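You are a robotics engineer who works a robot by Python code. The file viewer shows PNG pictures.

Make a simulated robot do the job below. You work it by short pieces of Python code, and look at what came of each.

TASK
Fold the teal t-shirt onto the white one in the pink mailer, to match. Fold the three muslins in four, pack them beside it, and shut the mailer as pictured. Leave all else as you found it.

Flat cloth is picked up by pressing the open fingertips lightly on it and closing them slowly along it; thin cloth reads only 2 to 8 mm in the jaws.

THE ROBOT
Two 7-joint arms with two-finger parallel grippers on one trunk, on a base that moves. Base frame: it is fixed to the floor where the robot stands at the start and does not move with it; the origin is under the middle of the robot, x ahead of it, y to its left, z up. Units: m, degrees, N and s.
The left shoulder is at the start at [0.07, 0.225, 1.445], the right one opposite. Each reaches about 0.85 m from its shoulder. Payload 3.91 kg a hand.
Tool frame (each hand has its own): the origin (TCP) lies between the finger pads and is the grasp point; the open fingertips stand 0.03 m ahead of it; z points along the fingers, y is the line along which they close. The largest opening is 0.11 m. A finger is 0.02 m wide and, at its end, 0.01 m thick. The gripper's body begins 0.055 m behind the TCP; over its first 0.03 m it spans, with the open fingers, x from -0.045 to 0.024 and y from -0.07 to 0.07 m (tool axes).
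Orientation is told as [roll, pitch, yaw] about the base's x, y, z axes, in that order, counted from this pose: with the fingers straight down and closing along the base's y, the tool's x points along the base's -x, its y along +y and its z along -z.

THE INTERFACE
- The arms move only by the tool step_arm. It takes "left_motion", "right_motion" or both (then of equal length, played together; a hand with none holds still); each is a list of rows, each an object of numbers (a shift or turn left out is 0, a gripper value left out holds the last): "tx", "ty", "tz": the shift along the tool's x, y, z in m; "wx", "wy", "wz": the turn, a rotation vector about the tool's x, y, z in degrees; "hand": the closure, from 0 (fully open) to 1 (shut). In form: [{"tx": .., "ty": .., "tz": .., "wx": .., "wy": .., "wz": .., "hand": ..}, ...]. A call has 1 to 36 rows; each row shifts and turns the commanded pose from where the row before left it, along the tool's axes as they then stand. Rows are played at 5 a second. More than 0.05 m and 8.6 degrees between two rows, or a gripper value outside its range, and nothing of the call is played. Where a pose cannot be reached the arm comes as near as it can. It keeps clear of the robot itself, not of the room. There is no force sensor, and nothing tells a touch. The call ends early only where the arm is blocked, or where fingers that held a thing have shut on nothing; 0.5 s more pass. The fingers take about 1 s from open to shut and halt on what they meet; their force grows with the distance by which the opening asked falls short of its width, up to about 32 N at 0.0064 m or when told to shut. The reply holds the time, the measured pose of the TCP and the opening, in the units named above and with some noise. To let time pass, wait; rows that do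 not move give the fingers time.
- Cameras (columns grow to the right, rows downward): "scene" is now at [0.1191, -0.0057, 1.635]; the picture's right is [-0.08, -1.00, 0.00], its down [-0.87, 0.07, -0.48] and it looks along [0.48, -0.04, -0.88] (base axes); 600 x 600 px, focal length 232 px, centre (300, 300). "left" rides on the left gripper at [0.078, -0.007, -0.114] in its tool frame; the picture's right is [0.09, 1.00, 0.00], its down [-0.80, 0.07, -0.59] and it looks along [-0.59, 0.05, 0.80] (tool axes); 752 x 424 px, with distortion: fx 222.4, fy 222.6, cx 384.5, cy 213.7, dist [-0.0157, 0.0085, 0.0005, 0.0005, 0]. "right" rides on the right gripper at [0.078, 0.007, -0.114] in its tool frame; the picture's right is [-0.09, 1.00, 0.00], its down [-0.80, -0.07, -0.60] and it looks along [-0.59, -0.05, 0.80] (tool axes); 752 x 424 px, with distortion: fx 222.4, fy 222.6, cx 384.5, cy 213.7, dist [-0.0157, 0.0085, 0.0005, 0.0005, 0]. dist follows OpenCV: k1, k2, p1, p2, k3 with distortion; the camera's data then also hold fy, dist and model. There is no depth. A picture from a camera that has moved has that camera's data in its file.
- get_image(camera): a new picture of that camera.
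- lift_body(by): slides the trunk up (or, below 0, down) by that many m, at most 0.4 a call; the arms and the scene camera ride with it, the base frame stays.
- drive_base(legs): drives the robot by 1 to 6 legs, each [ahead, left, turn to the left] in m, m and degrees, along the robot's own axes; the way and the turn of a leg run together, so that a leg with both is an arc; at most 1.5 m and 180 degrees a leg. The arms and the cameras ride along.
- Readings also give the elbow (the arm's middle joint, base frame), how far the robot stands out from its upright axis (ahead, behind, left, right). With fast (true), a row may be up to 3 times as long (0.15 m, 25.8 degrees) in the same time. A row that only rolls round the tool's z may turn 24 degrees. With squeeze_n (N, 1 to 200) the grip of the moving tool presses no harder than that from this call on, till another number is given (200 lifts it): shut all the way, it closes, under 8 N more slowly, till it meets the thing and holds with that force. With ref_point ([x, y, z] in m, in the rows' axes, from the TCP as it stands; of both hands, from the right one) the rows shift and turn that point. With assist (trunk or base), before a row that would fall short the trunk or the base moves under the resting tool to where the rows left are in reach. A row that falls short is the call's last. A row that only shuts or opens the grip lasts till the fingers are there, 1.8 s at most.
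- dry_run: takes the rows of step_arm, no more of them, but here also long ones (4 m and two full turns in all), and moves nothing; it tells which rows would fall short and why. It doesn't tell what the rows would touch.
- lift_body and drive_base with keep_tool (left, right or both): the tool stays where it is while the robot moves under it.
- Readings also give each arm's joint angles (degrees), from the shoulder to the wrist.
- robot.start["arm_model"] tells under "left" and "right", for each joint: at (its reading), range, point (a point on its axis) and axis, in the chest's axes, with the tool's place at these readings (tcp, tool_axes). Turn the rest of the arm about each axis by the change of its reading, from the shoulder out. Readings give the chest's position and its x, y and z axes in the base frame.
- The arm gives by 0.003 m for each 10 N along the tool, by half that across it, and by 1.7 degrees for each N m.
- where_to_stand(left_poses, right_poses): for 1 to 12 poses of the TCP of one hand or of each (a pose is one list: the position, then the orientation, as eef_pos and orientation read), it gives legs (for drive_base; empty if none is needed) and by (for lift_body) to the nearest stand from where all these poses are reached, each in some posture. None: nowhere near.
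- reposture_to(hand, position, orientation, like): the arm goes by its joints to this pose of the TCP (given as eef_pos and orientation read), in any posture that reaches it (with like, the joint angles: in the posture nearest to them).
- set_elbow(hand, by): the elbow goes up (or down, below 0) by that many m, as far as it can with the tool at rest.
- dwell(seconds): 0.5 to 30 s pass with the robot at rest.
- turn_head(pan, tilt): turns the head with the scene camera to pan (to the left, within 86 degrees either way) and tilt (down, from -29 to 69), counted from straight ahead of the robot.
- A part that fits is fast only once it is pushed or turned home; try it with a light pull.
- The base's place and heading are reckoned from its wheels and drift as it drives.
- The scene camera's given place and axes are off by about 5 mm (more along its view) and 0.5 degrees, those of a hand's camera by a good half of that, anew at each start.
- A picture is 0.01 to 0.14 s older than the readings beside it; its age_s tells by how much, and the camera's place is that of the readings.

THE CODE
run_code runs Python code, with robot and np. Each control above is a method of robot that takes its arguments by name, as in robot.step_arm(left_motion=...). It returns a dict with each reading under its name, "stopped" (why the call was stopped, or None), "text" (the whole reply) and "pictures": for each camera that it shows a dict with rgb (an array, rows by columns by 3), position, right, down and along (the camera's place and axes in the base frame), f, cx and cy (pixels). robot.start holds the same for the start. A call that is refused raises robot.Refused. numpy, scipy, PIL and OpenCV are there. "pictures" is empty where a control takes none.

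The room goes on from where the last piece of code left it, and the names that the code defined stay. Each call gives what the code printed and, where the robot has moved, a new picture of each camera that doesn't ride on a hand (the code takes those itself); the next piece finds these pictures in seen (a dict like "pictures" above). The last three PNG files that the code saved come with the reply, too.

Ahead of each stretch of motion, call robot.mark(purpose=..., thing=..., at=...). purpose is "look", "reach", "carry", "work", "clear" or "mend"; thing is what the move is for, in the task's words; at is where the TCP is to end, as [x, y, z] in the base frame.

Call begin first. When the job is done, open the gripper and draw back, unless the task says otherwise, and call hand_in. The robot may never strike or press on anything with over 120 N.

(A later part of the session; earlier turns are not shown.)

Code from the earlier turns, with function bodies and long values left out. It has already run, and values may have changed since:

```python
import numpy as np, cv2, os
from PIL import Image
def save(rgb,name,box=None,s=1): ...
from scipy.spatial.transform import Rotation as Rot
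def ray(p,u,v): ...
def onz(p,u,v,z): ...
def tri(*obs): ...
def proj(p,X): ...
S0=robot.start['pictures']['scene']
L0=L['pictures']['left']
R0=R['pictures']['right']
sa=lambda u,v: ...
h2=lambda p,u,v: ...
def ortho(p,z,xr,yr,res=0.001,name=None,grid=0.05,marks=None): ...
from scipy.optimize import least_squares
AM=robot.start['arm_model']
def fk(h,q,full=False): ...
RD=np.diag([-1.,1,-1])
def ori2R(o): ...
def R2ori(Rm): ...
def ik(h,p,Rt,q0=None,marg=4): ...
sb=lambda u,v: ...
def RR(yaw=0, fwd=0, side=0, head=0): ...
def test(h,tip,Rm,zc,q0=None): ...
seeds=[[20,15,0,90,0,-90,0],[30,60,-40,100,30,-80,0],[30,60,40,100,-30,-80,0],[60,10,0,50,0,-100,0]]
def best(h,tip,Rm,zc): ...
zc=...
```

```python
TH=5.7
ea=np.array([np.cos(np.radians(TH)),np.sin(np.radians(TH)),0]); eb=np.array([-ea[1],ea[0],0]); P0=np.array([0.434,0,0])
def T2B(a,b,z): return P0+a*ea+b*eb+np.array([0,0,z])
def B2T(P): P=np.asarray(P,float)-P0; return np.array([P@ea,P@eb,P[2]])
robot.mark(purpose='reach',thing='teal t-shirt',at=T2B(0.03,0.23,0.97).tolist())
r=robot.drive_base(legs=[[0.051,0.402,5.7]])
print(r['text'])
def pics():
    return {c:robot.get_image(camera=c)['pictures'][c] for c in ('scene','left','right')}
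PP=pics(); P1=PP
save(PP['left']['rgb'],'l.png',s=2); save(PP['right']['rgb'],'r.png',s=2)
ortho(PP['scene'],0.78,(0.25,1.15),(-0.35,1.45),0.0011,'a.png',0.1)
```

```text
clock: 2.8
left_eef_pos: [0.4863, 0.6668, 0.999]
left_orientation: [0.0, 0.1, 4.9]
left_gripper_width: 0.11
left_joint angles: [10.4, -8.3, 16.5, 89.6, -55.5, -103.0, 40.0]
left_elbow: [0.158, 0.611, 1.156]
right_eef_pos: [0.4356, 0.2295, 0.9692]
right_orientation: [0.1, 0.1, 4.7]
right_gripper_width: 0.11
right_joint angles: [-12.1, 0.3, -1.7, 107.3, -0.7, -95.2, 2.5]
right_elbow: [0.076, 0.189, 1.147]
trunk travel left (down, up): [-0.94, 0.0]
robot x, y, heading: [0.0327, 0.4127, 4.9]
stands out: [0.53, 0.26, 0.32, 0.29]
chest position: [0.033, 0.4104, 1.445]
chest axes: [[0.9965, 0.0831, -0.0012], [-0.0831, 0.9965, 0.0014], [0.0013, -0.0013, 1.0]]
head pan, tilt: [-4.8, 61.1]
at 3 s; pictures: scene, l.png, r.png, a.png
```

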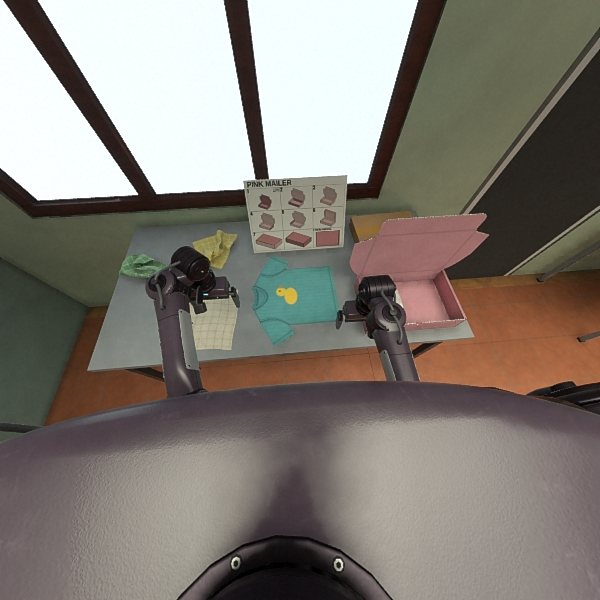

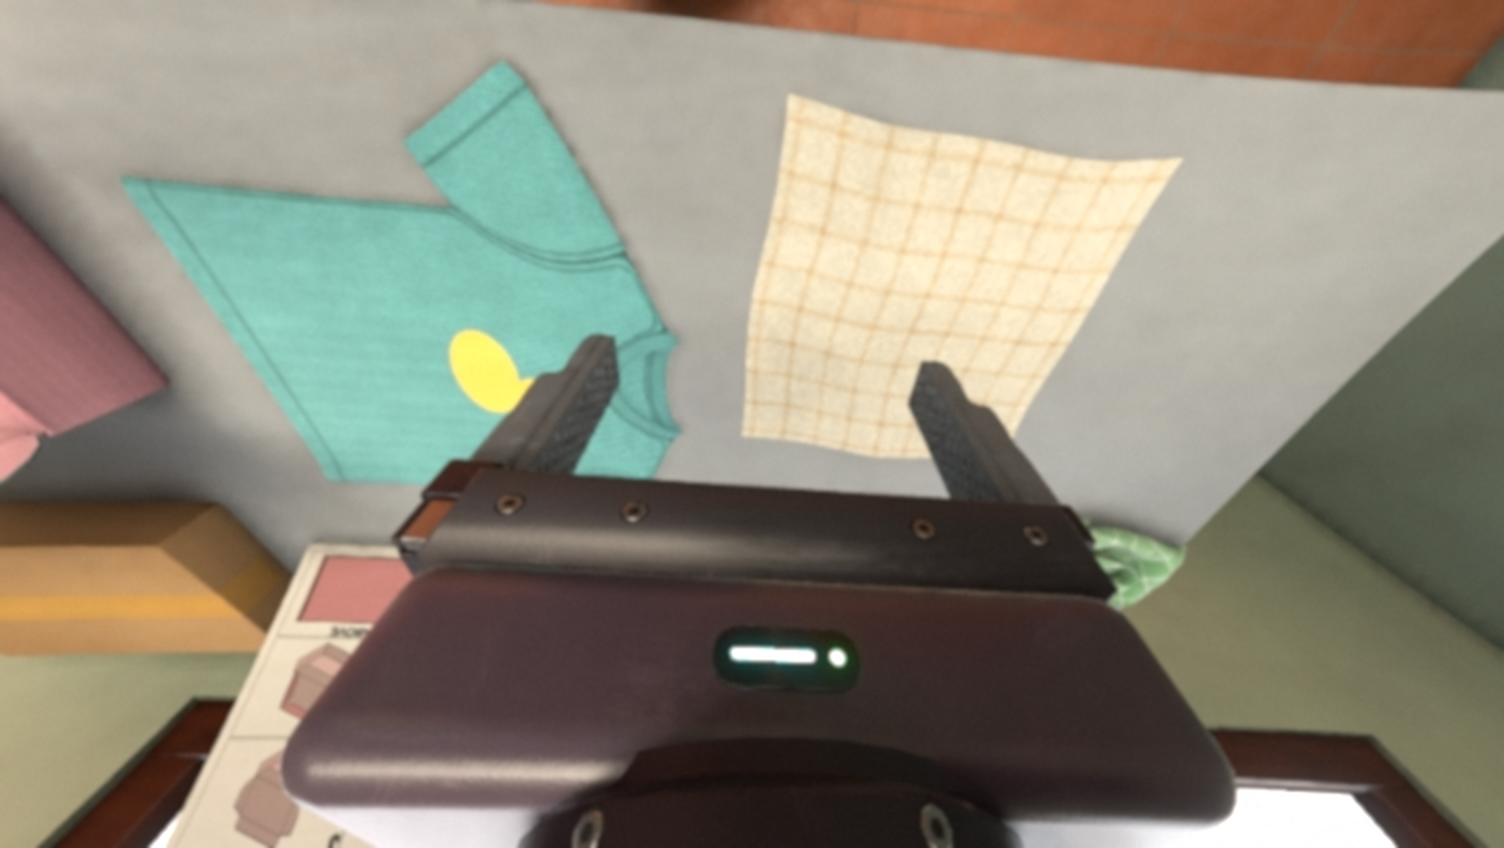

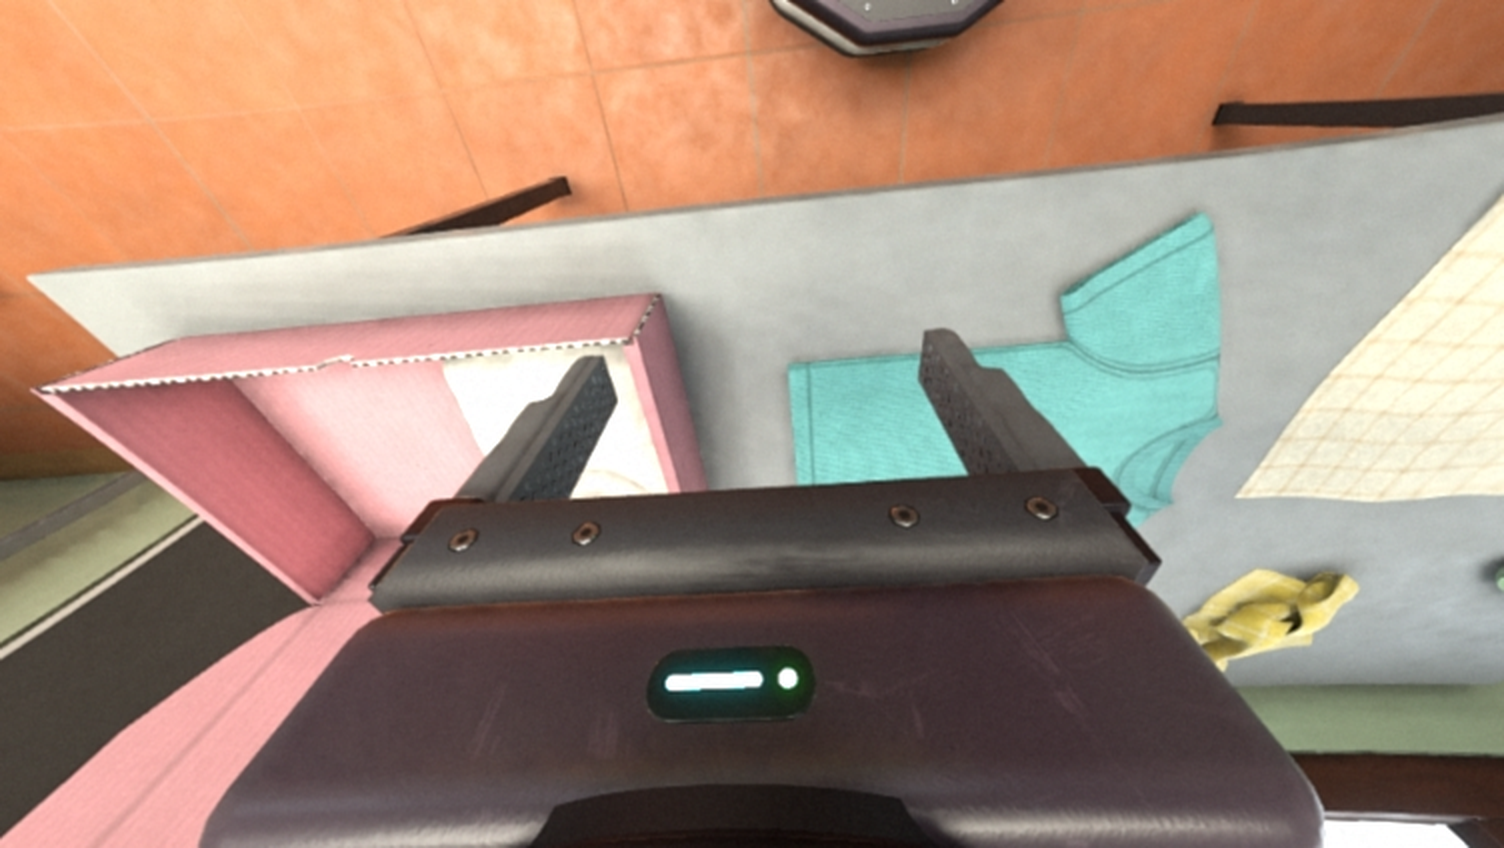

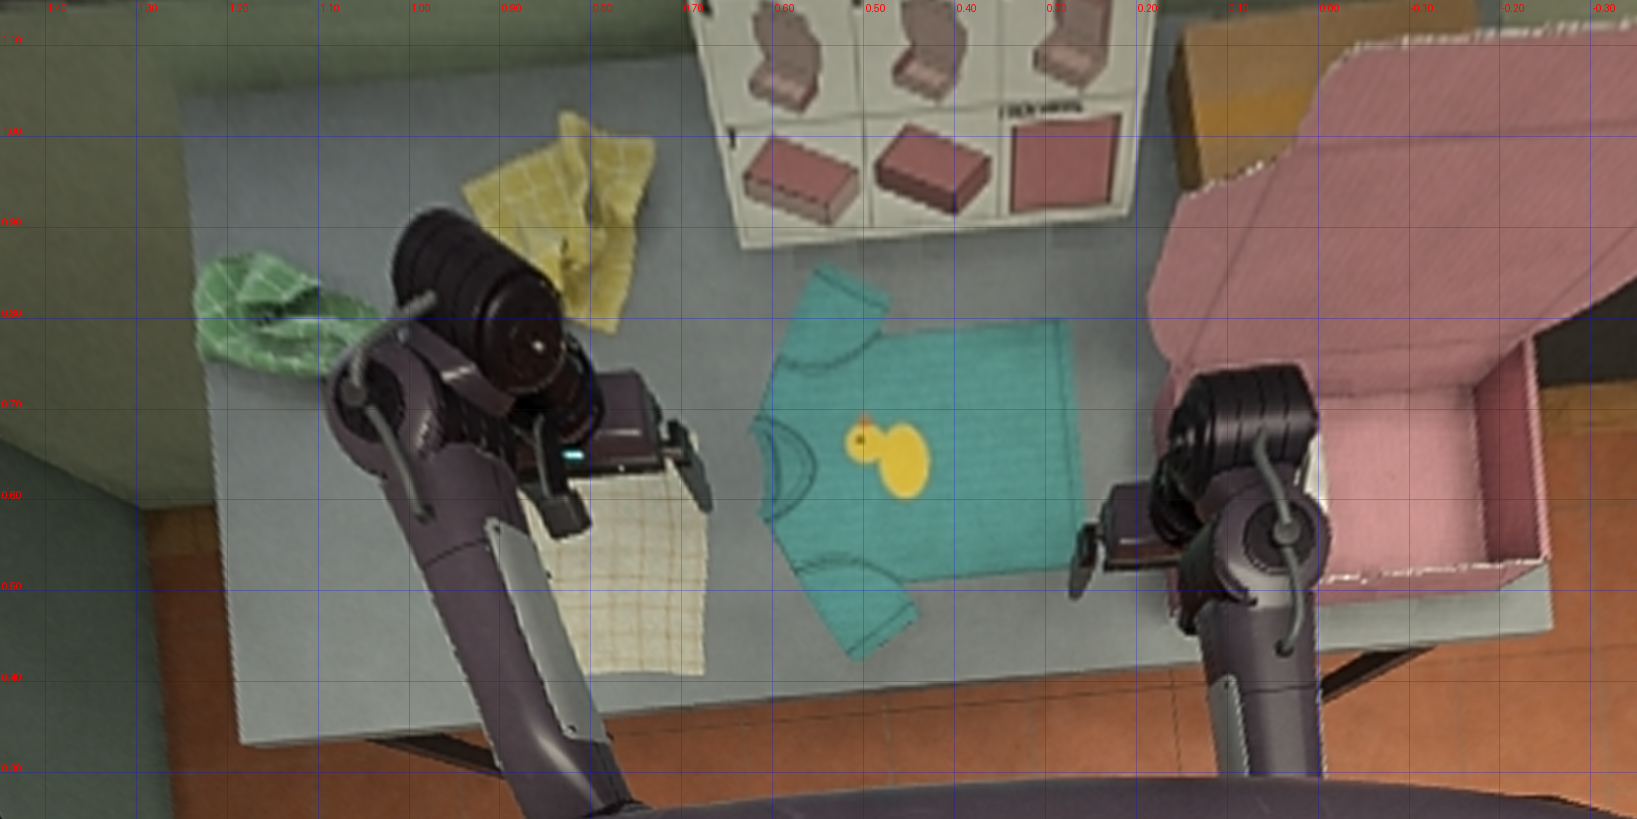

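```python
L1,R1,S1=P1['left'],P1['right'],P1['scene']
def zoomtiles(items,name,w=14,s=9):
    tiles=[]
    for p,u,v in items:
        M=np.array([[s,0,-(u-w)*s],[0,s,-(v-w)*s]],float)
        t=cv2.warpAffine(np.asarray(p['rgb']).astype(np.uint8),M,(2*w*s,2*w*s),flags=cv2.INTER_CUBIC)
        cv2.drawMarker(t,(w*s,w*s),(255,0,0),cv2.MARKER_CROSS,14,1); tiles.append(t)
    while len(tiles)%6: tiles.append(np.zeros_like(tiles[0]))
    Image.fromarray(np.vstack([np.hstack(tiles[i:i+6]) for i in range(0,len(tiles),6)])).save(name)
obs={'hem':[(L1,123,178),(R1,788,364),(L0,800,309)],'cufftop':[(L1,503,60),(R1,1205,211),(L0,1198,186)],'cuffbot':[(L1,404,141),(R1,1060,297),(L0,1063,260)],
'colN':[(L1,678,340),(R1,1222,423),(L0,1194,400)],'colF':[(L1,681,431),(R1,1174,503),(L0,1146,476)],'musFR':[(L1,743,435),(R1,1235,496),(L0,1200,472)],'musNR':[(L1,790,94),(L0,1460,178)],
'tabFR':[(R1,27,275),(R0,712,352),(L0,5,141)],'boxFLb':[(R1,661,294),(R0,1305,321),(L0,684,224)],'boxFLt':[(R1,632,344),(R0,1424,369),(L0,654,253)],'boxFRt':[(R1,33,389),(R0,804,456),(L0,18,256)],'boxFRb':[(R1,182,337),(R0,802,398),(L0,165,229)]}
for k,o in obs.items():
    print(k,tri(*[h2(*x) for x in o]),tri(*[h2(*x) for x in o[:2]])[0])
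zoomtiles([h2(*x) for o in obs.values() for x in o],'z.png')
save(S1['rgb'],'a.png',(235,168,355,262),12)
```

```text
hem (array([0.5232, 0.2448, 0.7795]), [0.0011, 0.0029, 0.0021]) [0.5226 0.2439 0.7785]
cufftop (array([0.4147, 0.4985, 0.7821]), [0.0012, 0.0028, 0.002]) [0.4142 0.4993 0.7838]
cuffbot (array([0.4679, 0.4305, 0.7829]), [0.0002, 0.0014, 0.0015]) [0.4671 0.4309 0.7834]
colN (array([0.5751, 0.6075, 0.7814]), [0.0001, 0.0015, 0.0016]) [0.5745 0.6078 0.7831]
colF (array([0.6653, 0.6154, 0.7841]), [0.0004, 0.0023, 0.0021]) [0.6659 0.6155 0.785 ]
musFR (array([0.6601, 0.6726, 0.7805]), [0.0018, 0.0021, 0.0039]) [0.6613 0.6728 0.782 ]
musNR (array([0.401 , 0.6649, 0.7754]), [0.0015, 0.0015]) [0.401  0.6649 0.7754]
tabFR (array([ 0.4594, -0.264 ,  0.7771]), [0.0079, 0.0003, 0.0077]) [ 0.4537 -0.2623  0.7821]
boxFLb (array([0.4664, 0.1574, 0.7868]), [0.0042, 0.0008, 0.0035]) [0.4642 0.1562 0.7877]
boxFLt (array([0.4674, 0.1535, 0.8575]), [0.0021, 0.001, 0.003]) [0.4659 0.1536 0.8574]
boxFRt (array([ 0.5014, -0.2005,  0.8547]), [0.0081, 0.0013, 0.0073]) [ 0.4953 -0.2004  0.859 ]
boxFRb (array([ 0.5006, -0.1979,  0.7844]), [0.0076, 0.0015, 0.0062]) [ 0.4961 -0.1974  0.7864]
at 3 s; pictures: z.png, a.png
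```

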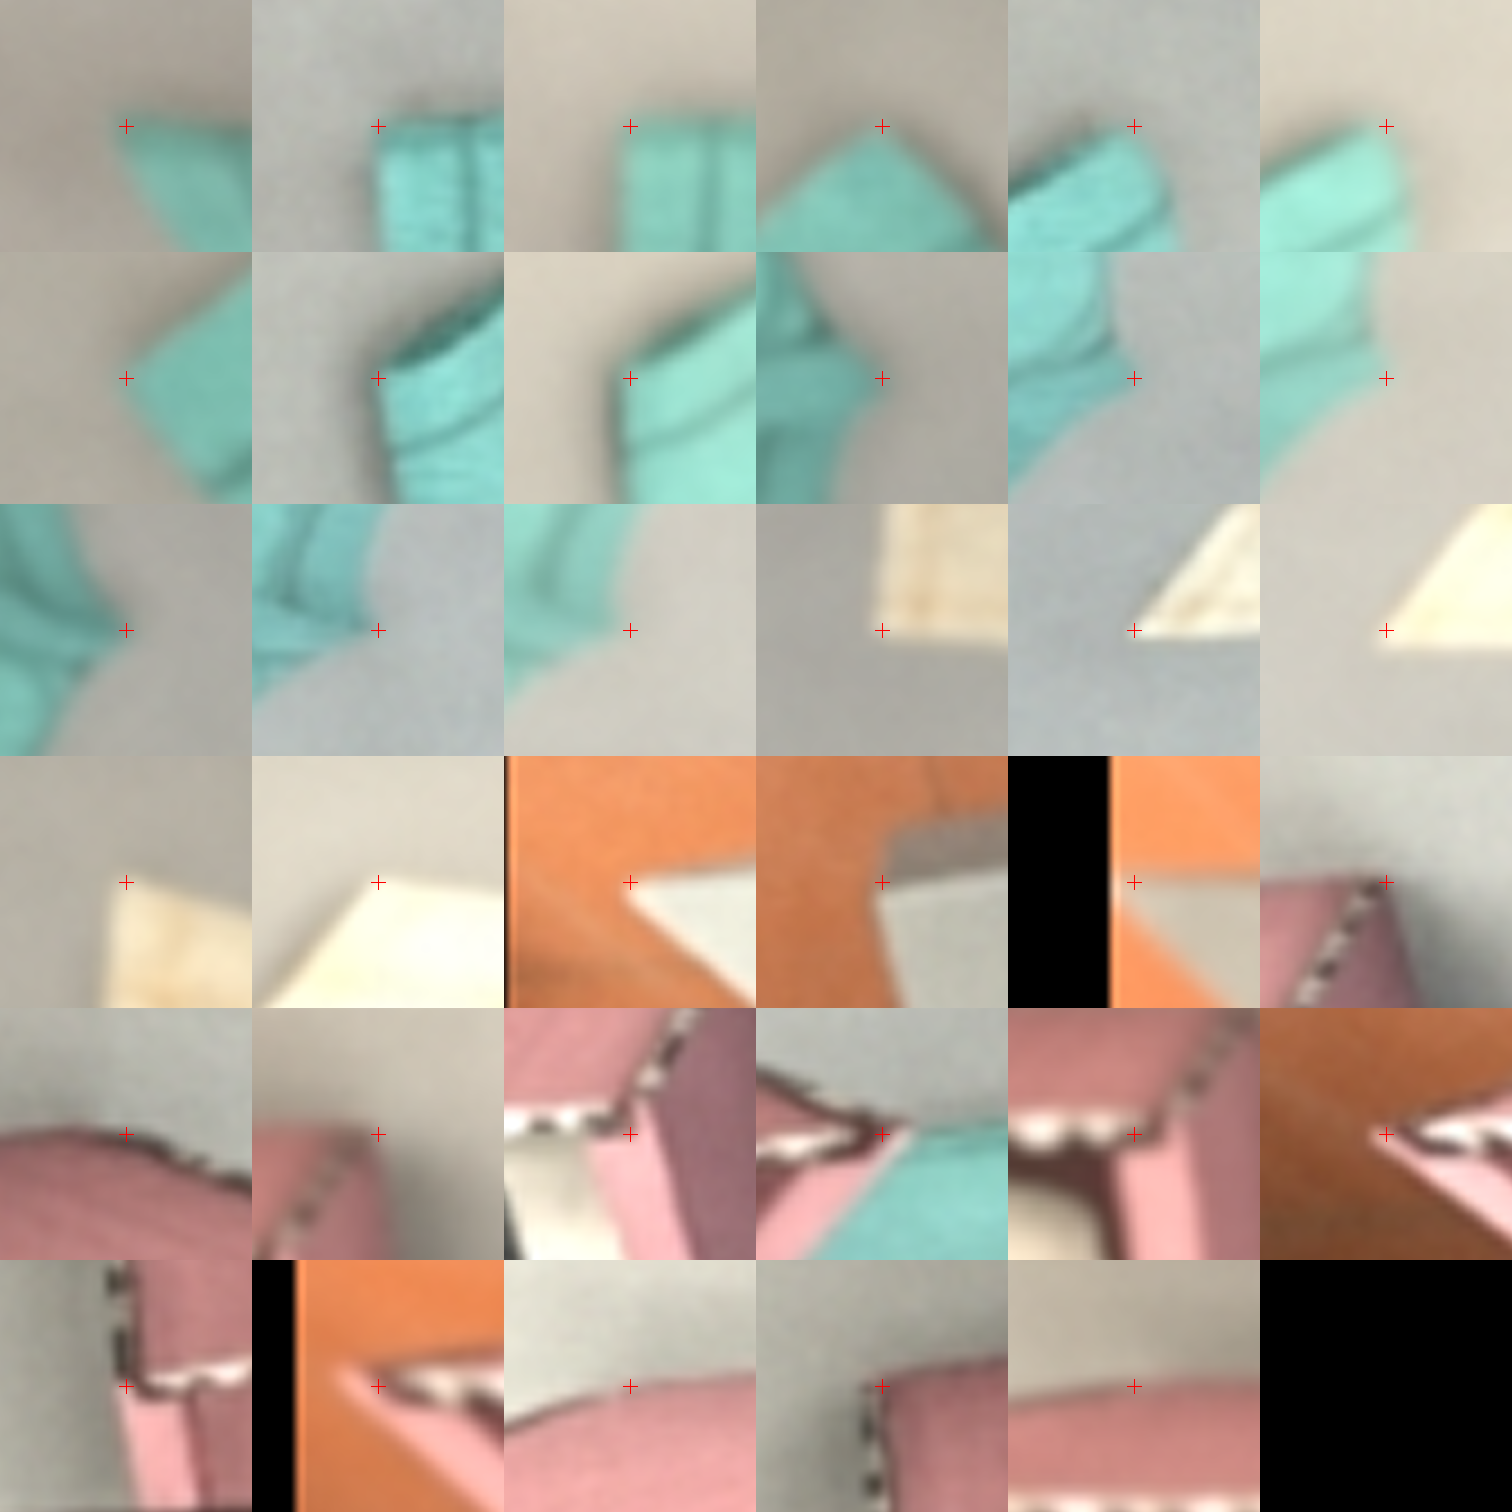

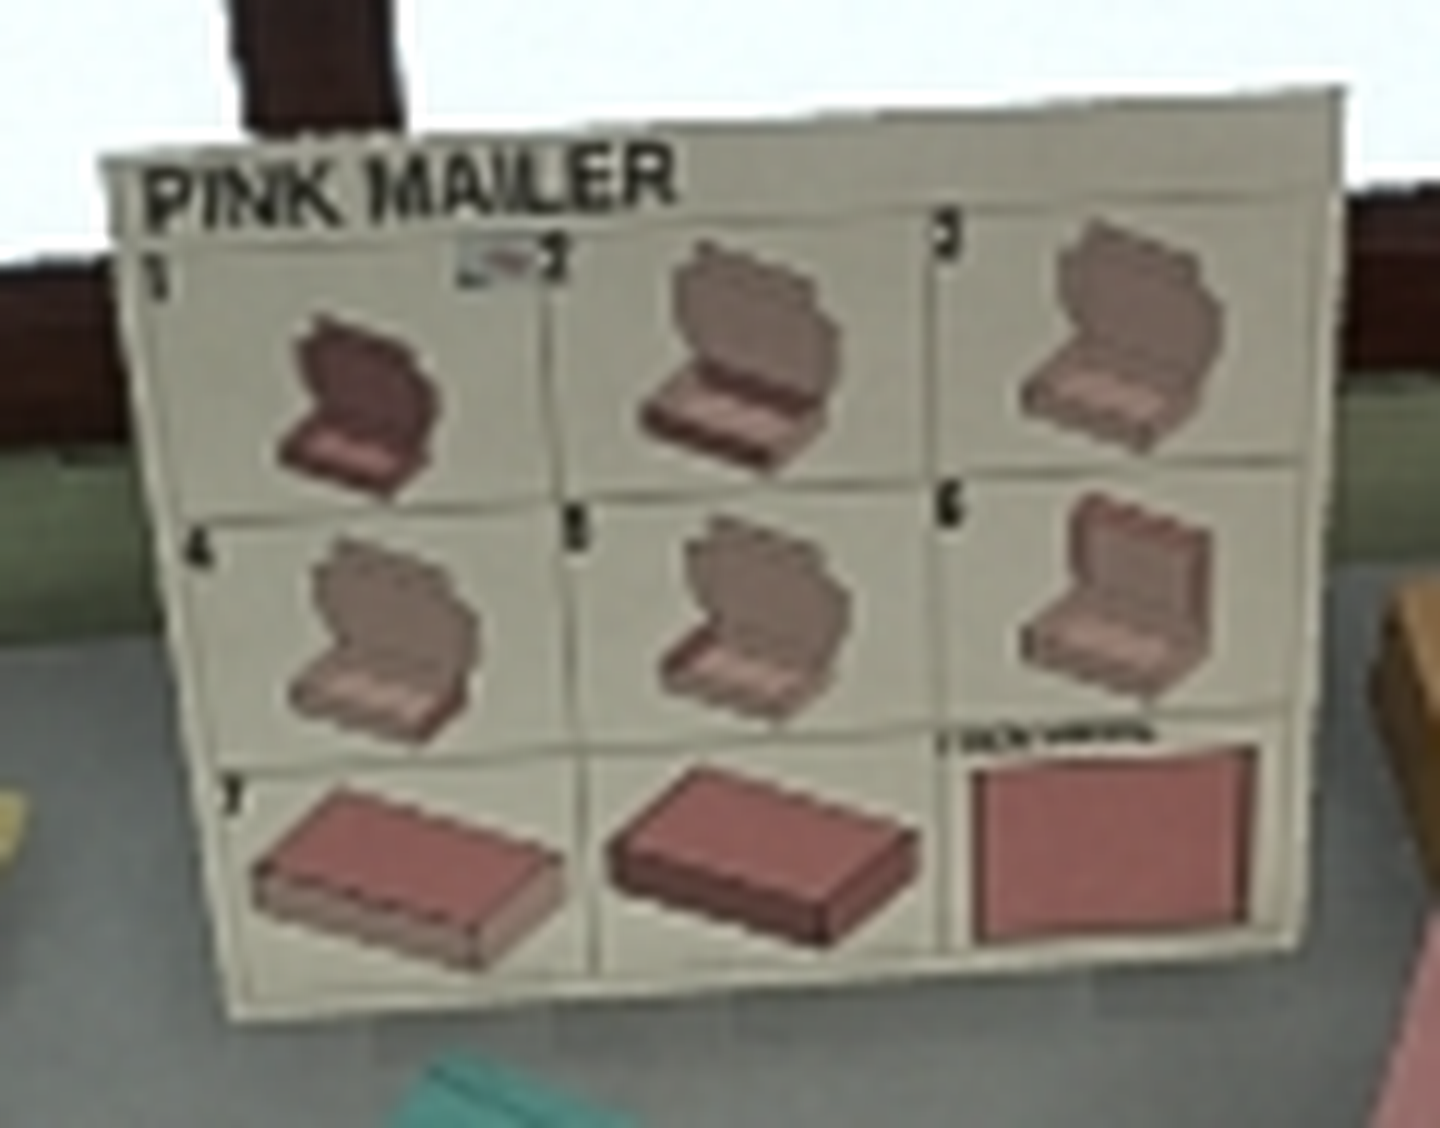

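```python
from scipy.interpolate import PchipInterpolator
ZT=0.779
def orthoT(p,z,ar,br,res=0.001,name=None,grid=0.05,marks=None):
    Rz=np.array([ea,eb,[0,0,1]])
    q=dict(p); q['position']=B2T(p['position'])
    for k in ('right','down','along'): q[k]=Rz@np.array(p[k])
    return ortho(q,z,ar,br,res,name,grid,marks)
def pT(p,u,v,z,s=2):
    return B2T(onz(p,(u+.5)/s-.5,(v+.5)/s-.5,z)).round(4)
def triT(*o,s=2):
    X,e=tri(*[(p,(u+.5)/s-.5,(v+.5)/s-.5) for p,u,v in o]); return B2T(X).round(4),e
ST={'r':r}
CMD={}; WP={}
def meas(h,r=None):
    r=r or ST['r']; return np.array(r[h+'_eef_pos']),ori2R(r[h+'_orientation'])
def tipT(h,r=None):
    p,Rm=meas(h,r); t=B2T(p+0.03*Rm[:,2]); t[2]-=ZT; return t
def ang_of(Rm):
    M=Rot.from_euler('z',-TH,degrees=True).as_matrix()@Rm@RD
    y,x,z=Rot.from_matrix(M).as_euler('YXZ',degrees=True); return z,-y,x
def sync(hs=('left','right')):
    for h in hs:
        CMD[h]=meas(h); WP[h]=np.r_[tipT(h),ang_of(CMD[h][1]),WP[h][6] if h in WP else ST['r'][h+'_gripper_width']]
def wp2pose(w):
    Rm=RR(w[3],w[4],w[5],TH); return T2B(w[0],w[1],w[2]+ZT)-0.03*Rm[:,2],Rm
def plan(left=None,right=None,v=0.2,w=32,n=None,ease=True,minrows=2):
    # waypoints: [a,b,h(tip over table),yaw,fwd,side,opening]; None keeps the last value
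    W={}
    for h,ws in (('left',left),('right',right)):
        if ws is None: continue
        if not isinstance(ws[0],(list,tuple,np.ndarray)): ws=[ws]
        A=[WP[h].copy()]
        for x in ws:
            x=list(x)+[None]*(7-len(x)); A.append(np.array([A[-1][i] if x[i] is None else x[i] for i in range(7)],float))
        W[h]=np.array(A)
    m={len(A) for A in W.values()}; assert len(m)==1; m=m.pop()
    dt=np.zeros(m-1)
    for A in W.values():
        for i in range(m-1):
            p0,R0_=wp2pose(A[i]); p1,R1_=wp2pose(A[i+1])
            dt[i]=max(dt[i],np.linalg.norm(A[i+1,:3]-A[i,:3])/v,np.linalg.norm(p1-p0)/v,np.degrees(Rot.from_matrix(R0_.T@R1_).magnitude())/w,1e-3)
    T=np.r_[0,np.cumsum(dt)]
    N=n or max(minrows,int(np.ceil(T[-1]*5))+(1 if ease else 0))
    while True:
        k=np.ones(N)
        if ease and N>=4: k[0]=k[-1]=0.5
        s=np.cumsum(k)/k.sum()*T[-1]
        out={}; ok=True
        for h,A in W.items():
            Q=PchipInterpolator(T,A)(s) if m>2 else A[0]+(A[1]-A[0])*(s/T[-1])[:,None]
            p,Rm=CMD[h]; rows=[]
            for q in Q:
                p2,R2=wp2pose(q); d=Rm.T@(p2-p); rv=np.degrees(Rot.from_matrix(Rm.T@R2).as_rotvec())
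                if np.linalg.norm(d)>0.0495 or np.linalg.norm(rv)>8.55: ok=False
                row=dict(tx=float(d[0]),ty=float(d[1]),tz=float(d[2]),wx=float(rv[0]),wy=float(rv[1]),wz=float(rv[2]))
                if np.ptp(A[:,6])>1e-6: row['hand']=float(np.clip(1-q[6]/0.11,0,1))
                rows.append(row); p,Rm=p2,R2
            out[h]=(rows,Q)
        if ok: return out
        N+=1
        assert N<200
def show(r=None):
    r=r or ST['r']
    for h in ('left','right'):
        print(h[0].upper(),'tip',tipT(h,r).round(4),'cmd',WP[h][:3].round(4),'ang',np.round(ang_of(meas(h,r)[1]),1),'w',r[h+'_gripper_width'],'q',np.round(r[h+'_joint angles']).astype(int))
    print('t',r['clock'],'chest',r['chest position'],'stopped',r['stopped'])
def dry(**k):
    o=plan(**k); N=len(next(iter(o.values()))[0]); st=int(np.ceil(N/36))
    if st>1:
        o2={}
        for h,(rows,Q) in o.items():
            p,Rm=CMD[h]; rr=[]
            for q in list(Q[st-1::st])+([Q[-1]] if N%st else []):
                p2,R2=wp2pose(q); d=Rm.T@(p2-p); rv=np.degrees(Rot.from_matrix(Rm.T@R2).as_rotvec())
                rr.append(dict(tx=d[0],ty=d[1],tz=d[2],wx=rv[0],wy=rv[1],wz=rv[2])); p,Rm=p2,R2
            o2[h]=([{a:float(b) for a,b in x.items()} for x in rr],Q)
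        o=o2
    d=robot.dry_run(**{h+'_motion':x[0] for h,x in o.items()}); print('rows',N,d['text']); return d
def go(mark=None,quiet=False,extra={},**k):
    o=plan(**k); N=len(next(iter(o.values()))[0])
    if mark:
        h=mark[2] if len(mark)>2 else ('right' if 'right' in o else 'left')
        robot.mark(purpose=mark[0],thing=mark[1],at=[float(x) for x in wp2pose(o[h][1][-1])[0]])
    for i in range(0,N,36):
        r=robot.step_arm(**{h+'_motion':x[0][i:i+36] for h,x in o.items()},**extra); ST['r']=r
        for h,x in o.items():
            WP[h]=x[1][min(i+35,N-1)].copy(); CMD[h]=wp2pose(WP[h])
        bad=r['stopped'] or max(np.linalg.norm(meas(h)[0]-CMD[h][0]) for h in o)>0.012
        if bad:
            print('!!',r['text']); show(); sync(tuple(o)); raise RuntimeError('stopped')
    if not quiet: show()
    return r
sync(); show()
for nm,x in dict(hem=(.5228,.2443),cufftop=(.4143,.499),cuffbot=(.4673,.4308),colN=(.5747,.6077),colF=(.6657,.6155),musFR=(.661,.6728),boxFL=(.466,.1536),boxFR=(.497,-.2)).items(): print(nm,B2T([*x,0]).round(3))
dry(left=[[0.045,0.497,0.04,-90,0,0,0.05],[0.045,0.497,0.0],[0.06,0.51,0.2,-90,15],[0.07,0.527,0.42,-90,38],[0.2,0.527,0.28,-90,38],[0.34,0.527,0.13,-90,40],[0.22,0.527,0.01,-90,40]],
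    right=[[0.128,0.25,0.04,-90,0,0,0.05],[0.128,0.25,0.0],[0.09,0.263,0.14,-90,15],[0.07,0.28,0.345,-90,35],[0.2,0.28,0.205,-90,38],[0.34,0.28,0.055,-90,40],[0.295,0.28,0.01,-90,40]])
orthoT(L1,0.781,(-0.05,0.45),(0.15,1.0),0.0006,'a.png')
```

```text
L tip [0.1182 0.6583 0.19  ] cmd [0.1182 0.6583 0.19  ] ang [-0.8 -0.1  0. ] w 0.11 q [  10   -8   16   90  -56 -103   40]
R tip [0.0243 0.2283 0.1602] cmd [0.0243 0.2283 0.1602] ang [-1.  -0.1  0.1] w 0.11 q [-12   0  -2 107  -1 -95   2]
t 2.8 chest [0.033, 0.4104, 1.445] stopped None
hem [0.113 0.234 0.   ]
cufftop [0.03  0.498 0.   ]
cuffbot [0.076 0.425 0.   ]
colN [0.2   0.591 0.   ]
colF [0.292 0.589 0.   ]
musFR [0.293 0.647 0.   ]
boxFL [0.047 0.15  0.   ]
boxFR [ 0.043 -0.205  0.   ]
rows 56 left hand would fall short: row 1, 2, 3, 4, 5, 6, 7, 8, 9, 10 (row 1: the arm would meet the robot's body; short by 0.024 m and 12.0 degrees; another posture of the arm reaches the last pose; with assist the robot looks for a place from which the rows are in reach)
right hand would fall short: row 25, 26, 27, 28 (row 25: the arm is stretched; short by 0.006 m and 0.0 degrees; the last pose is in reach with the trunk moved by -0.1 m; with assist the robot looks for a place from which the rows are in reach)
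at 3 s; pictures: scene, a.png
```

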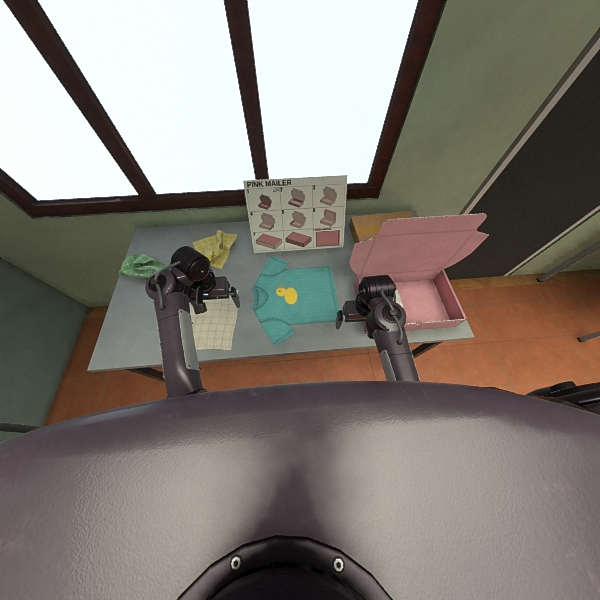

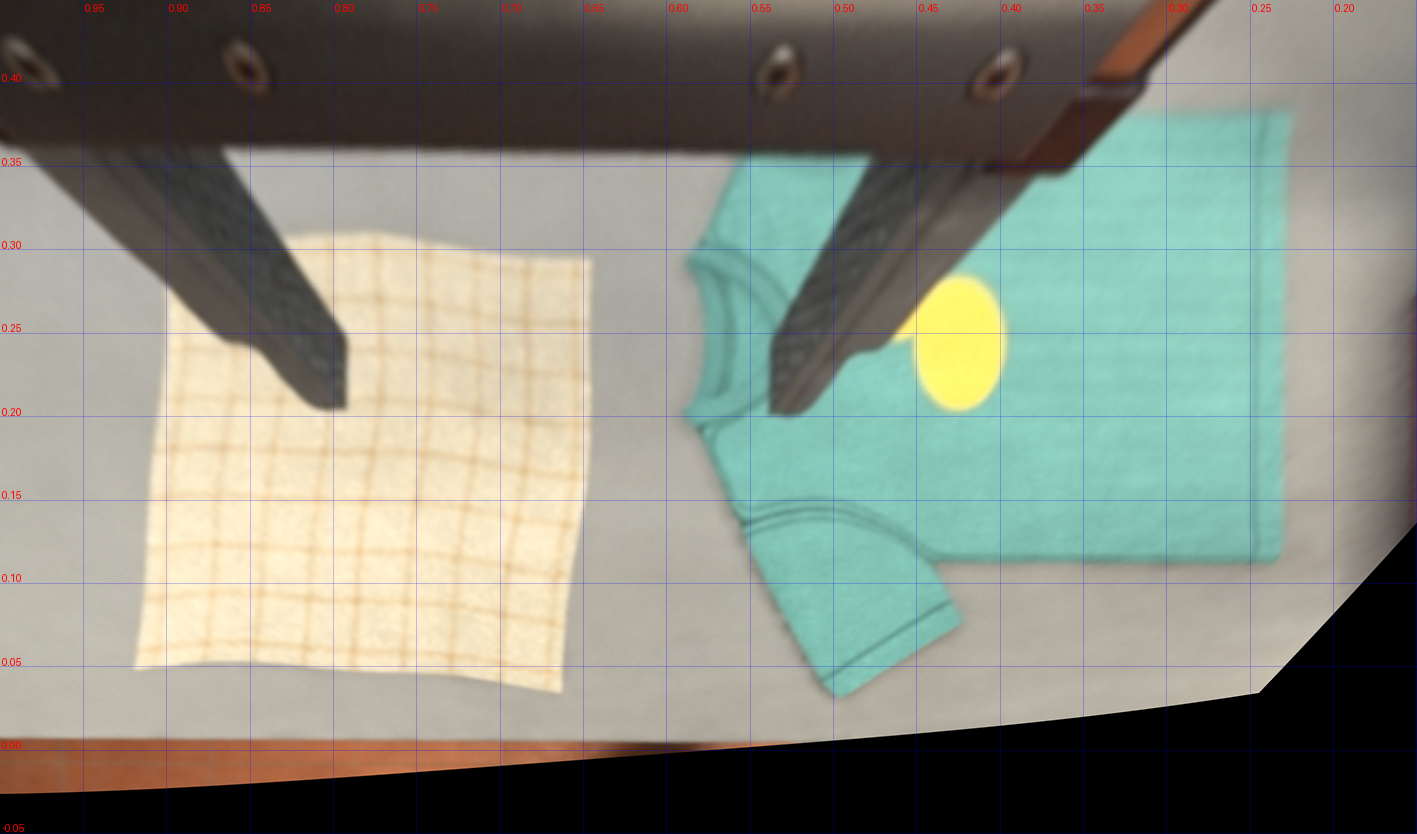

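```python
def ikT(h,w,q0=None,r=None):
    r=r or ST['r']; p,Rm=wp2pose(w); C=np.array(r['chest axes']); c=np.array(r['chest position'])
    return ik(h,C@(p-c),C@Rm,q0)
def repose(h,w,like,mark):
    p,Rm=wp2pose(w); robot.mark(purpose=mark[0],thing=mark[1],at=[float(x) for x in p])
    r=robot.reposture_to(hand=h,position=[float(x) for x in p],orientation=[float(x) for x in R2ori(Rm)],like=[float(x) for x in like]); ST['r']=r
    sync((h,)); show(); return r
w=[0.048,0.51,0.075,-90,0,0,0.11]
for s in ([15,20,-30,80,0,-80,60],[15,30,-50,80,20,-80,60]):
    q,e=ikT('left',w,s); print(q.round(),e,fk('left',q,True)[2][3].round(3))
q,e=ikT('left',w,[15,20,-40,80,10,-80,60])
print(q.round(),e,fk('left',q,True)[2][3].round(3))
repose('left',w,q,('reach','teal t-shirt'))
dry(left=[[0.046,0.499,0.04,-90,0,0,0.06],[0.045,0.497,0.012,-90,0,0,0.05]],right=[[0.11,0.25,0.08,-75,0,0,0.06],[0.125,0.249,0.012,-90,0,0,0.05]])
```

```text
[  8.   6. -26.  77. -48. -77. -16.] 0.007094173710226838 [ 0.128  0.249 -0.294]
[  9.   7. -27.  76. -50. -77. -13.] 0.00522944410658029 [ 0.133  0.252 -0.292]
[  8.   6. -26.  77. -47. -78. -18.] 0.0014847190866519046 [ 0.126  0.248 -0.294]
L tip [0.0484 0.5097 0.075 ] cmd [0.0484 0.5097 0.075 ] ang [-90.1   0.2   0.2] w 0.11 q [  8   6 -27  78 -46 -78 -17]
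R tip [0.0248 0.2302 0.1604] cmd [0.0243 0.2283 0.1602] ang [-1.  -0.1  0. ] w 0.11 q [-12   0  -2 107  -1 -95   2]
t 5.3 chest [0.0329, 0.4127, 1.4453] stopped None
rows 15 every row is in reach
at 5 s; pictures: scene
```

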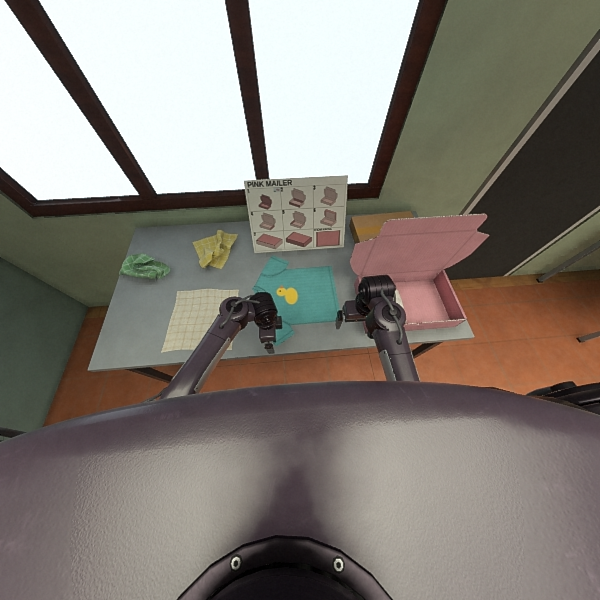

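```python
sync()
go(left=[[0.046,0.499,0.04,-90,0,0,0.06],[0.045,0.497,0.012,-90,0,0,0.05]],right=[[0.11,0.25,0.08,-75,0,0,0.06],[0.125,0.249,0.012,-90,0,0,0.05]],mark=('reach','teal t-shirt'))
def hp(s=2,box=None):
    global PP
    PP=pics(); save(PP['left']['rgb'],'l.png',box,s); save(PP['right']['rgb'],'r.png',box,s); return PP
P2=hp()
```

```text
L tip [0.0446 0.4974 0.0123] cmd [0.045 0.497 0.012] ang [-90.1  -0.3   0. ] w 0.0491 q [ 13   7 -38  64 -36 -66 -20]
R tip [0.1248 0.2486 0.0124] cmd [0.125 0.249 0.012] ang [-90.   -0.   -0.1] w 0.0491 q [ 15  -9   3  54  24 -67  66]
t 9.5 chest [0.0335, 0.4129, 1.4445] stopped None
at 10 s; pictures: scene, l.png, r.png
```

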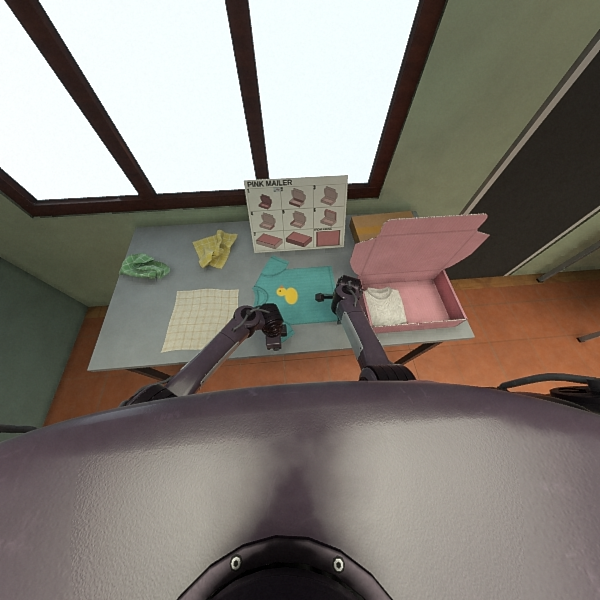

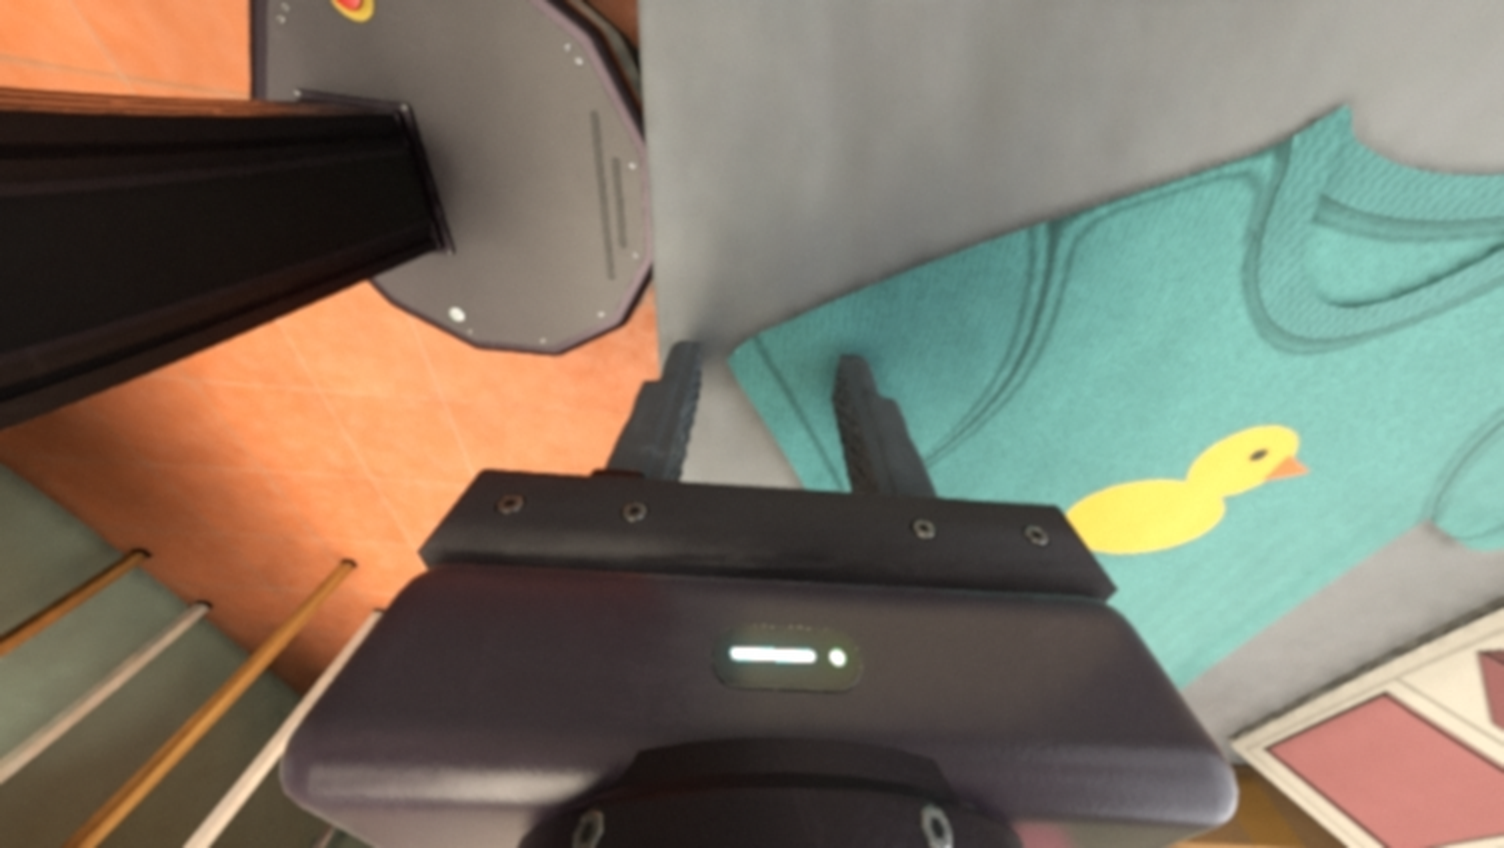

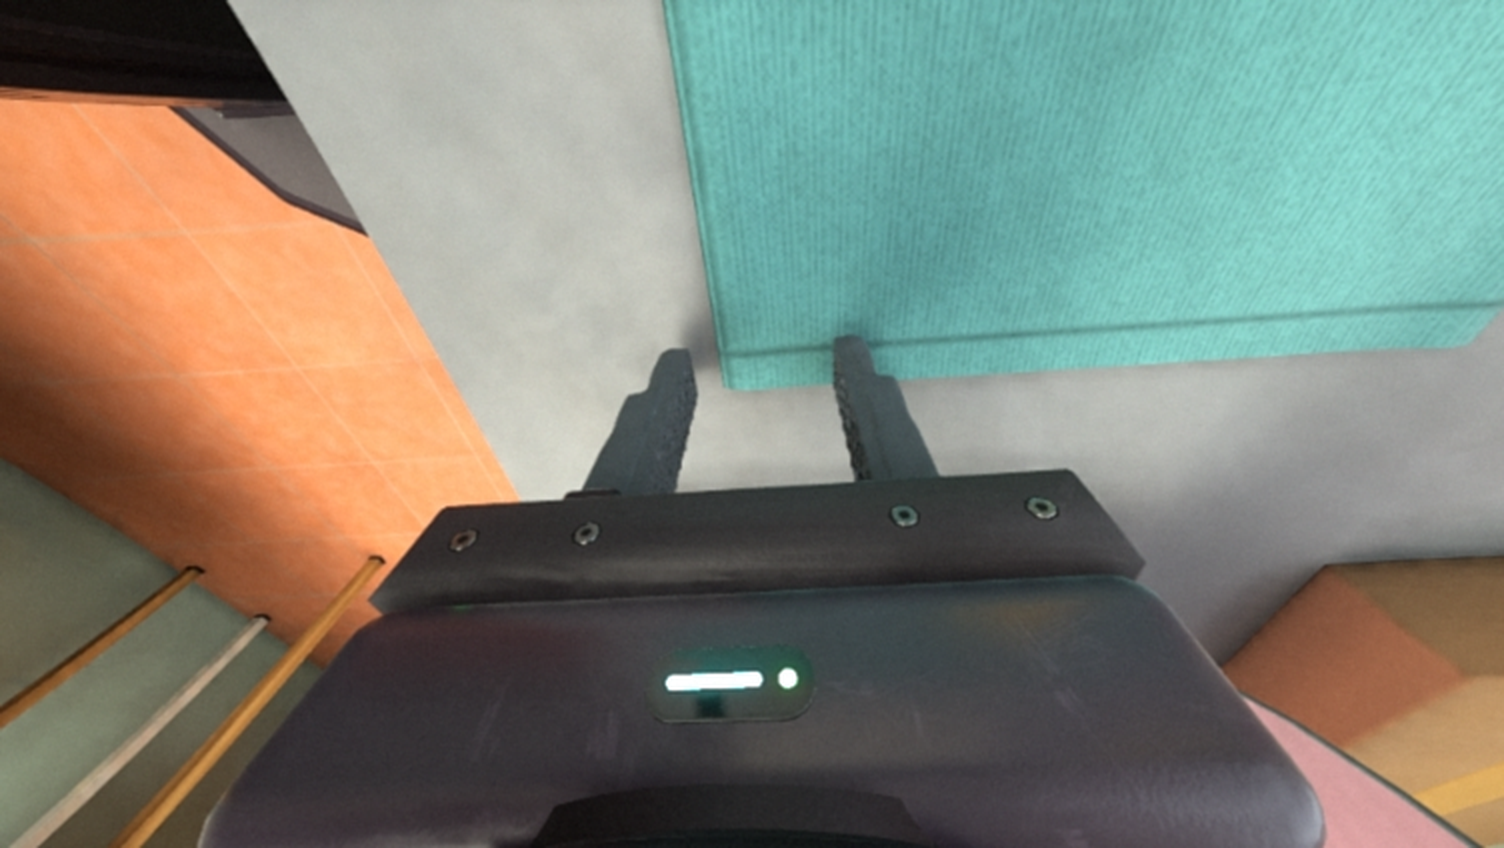

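```python
L2,R2=P2['left'],P2['right']
print(triT((L2,728,358),(L1,503,60)),triT((L2,728,358),(R1,1205,211)))
print(triT((R2,724,389),(R1,788,364)),triT((R2,724,389),(L1,122,177)))
print(triT((L2,1351,104),(R1,1222,423)))
def touch(hs,h0,hmin,step=0.0015,thr=0.0009):
    act=list(hs); hh={h:h0 for h in hs}
    while act:
        go(**{h:[None,None,hh[h]] for h in act},quiet=True,minrows=1,v=0.06)
        for h in list(act):
            d=tipT(h)[2]-WP[h][2]; print(h,round(hh[h],4),round(d,4))
            if d>thr or hh[h]<=hmin+1e-6: act.remove(h)
            else: hh[h]-=step
touch(('left','right'),0.002,-0.006,0.002)
show()
```

```text
(array([0.0324, 0.524 , 0.8376]), [0.0006, 0.0006]) (array([0.0281, 0.4971, 0.7859]), [0.0005, 0.0005])
(array([0.106 , 0.2353, 0.7844]), [0.0014, 0.0014]) (array([0.109 , 0.2419, 0.7889]), [0.0035, 0.0035])
(array([0.1976, 0.5885, 0.7837]), [0.0017, 0.0017])
left 0.002 0.0018
right 0.002 0.0016
L tip [0.0449 0.4969 0.0038] cmd [0.045 0.497 0.002] ang [-90.1  -0.1  -0.1] w 0.0488 q [ 14   7 -40  61 -34 -64 -20]
R tip [0.1237 0.2486 0.0036] cmd [0.125 0.249 0.002] ang [-90.    0.2  -0.2] w 0.0491 q [ 15  -9   4  52  23 -65  66]
t 10.5 chest [0.0329, 0.413, 1.4445] stopped None
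at 11 s; pictures: scene
```

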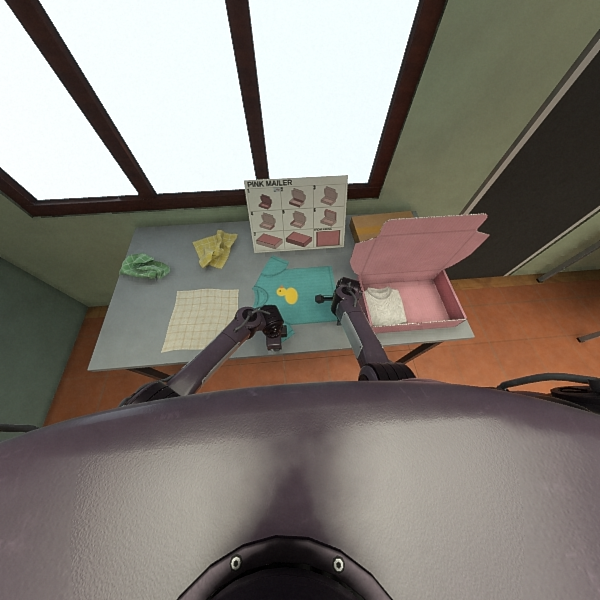

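```python
go(left=[None,None,None,None,None,None,0.0],right=[None,None,None,None,None,None,0.0],n=9,ease=False,mark=('work','teal t-shirt'))
P3=hp(4,(260,90,510,280))
```

```text
L tip [0.0454 0.4967 0.0038] cmd [0.045 0.497 0.002] ang [-90.1  -0.2  -0.3] w 0.0031 q [ 14   7 -39  61 -34 -64 -20]
R tip [0.1242 0.2488 0.0038] cmd [0.125 0.249 0.002] ang [-89.9   0.   -0.2] w 0.0035 q [ 16  -9   4  52  24 -65  66]
t 20.0 chest [0.0331, 0.4129, 1.4445] stopped None
at 20 s; pictures: scene, l.png, r.png
```

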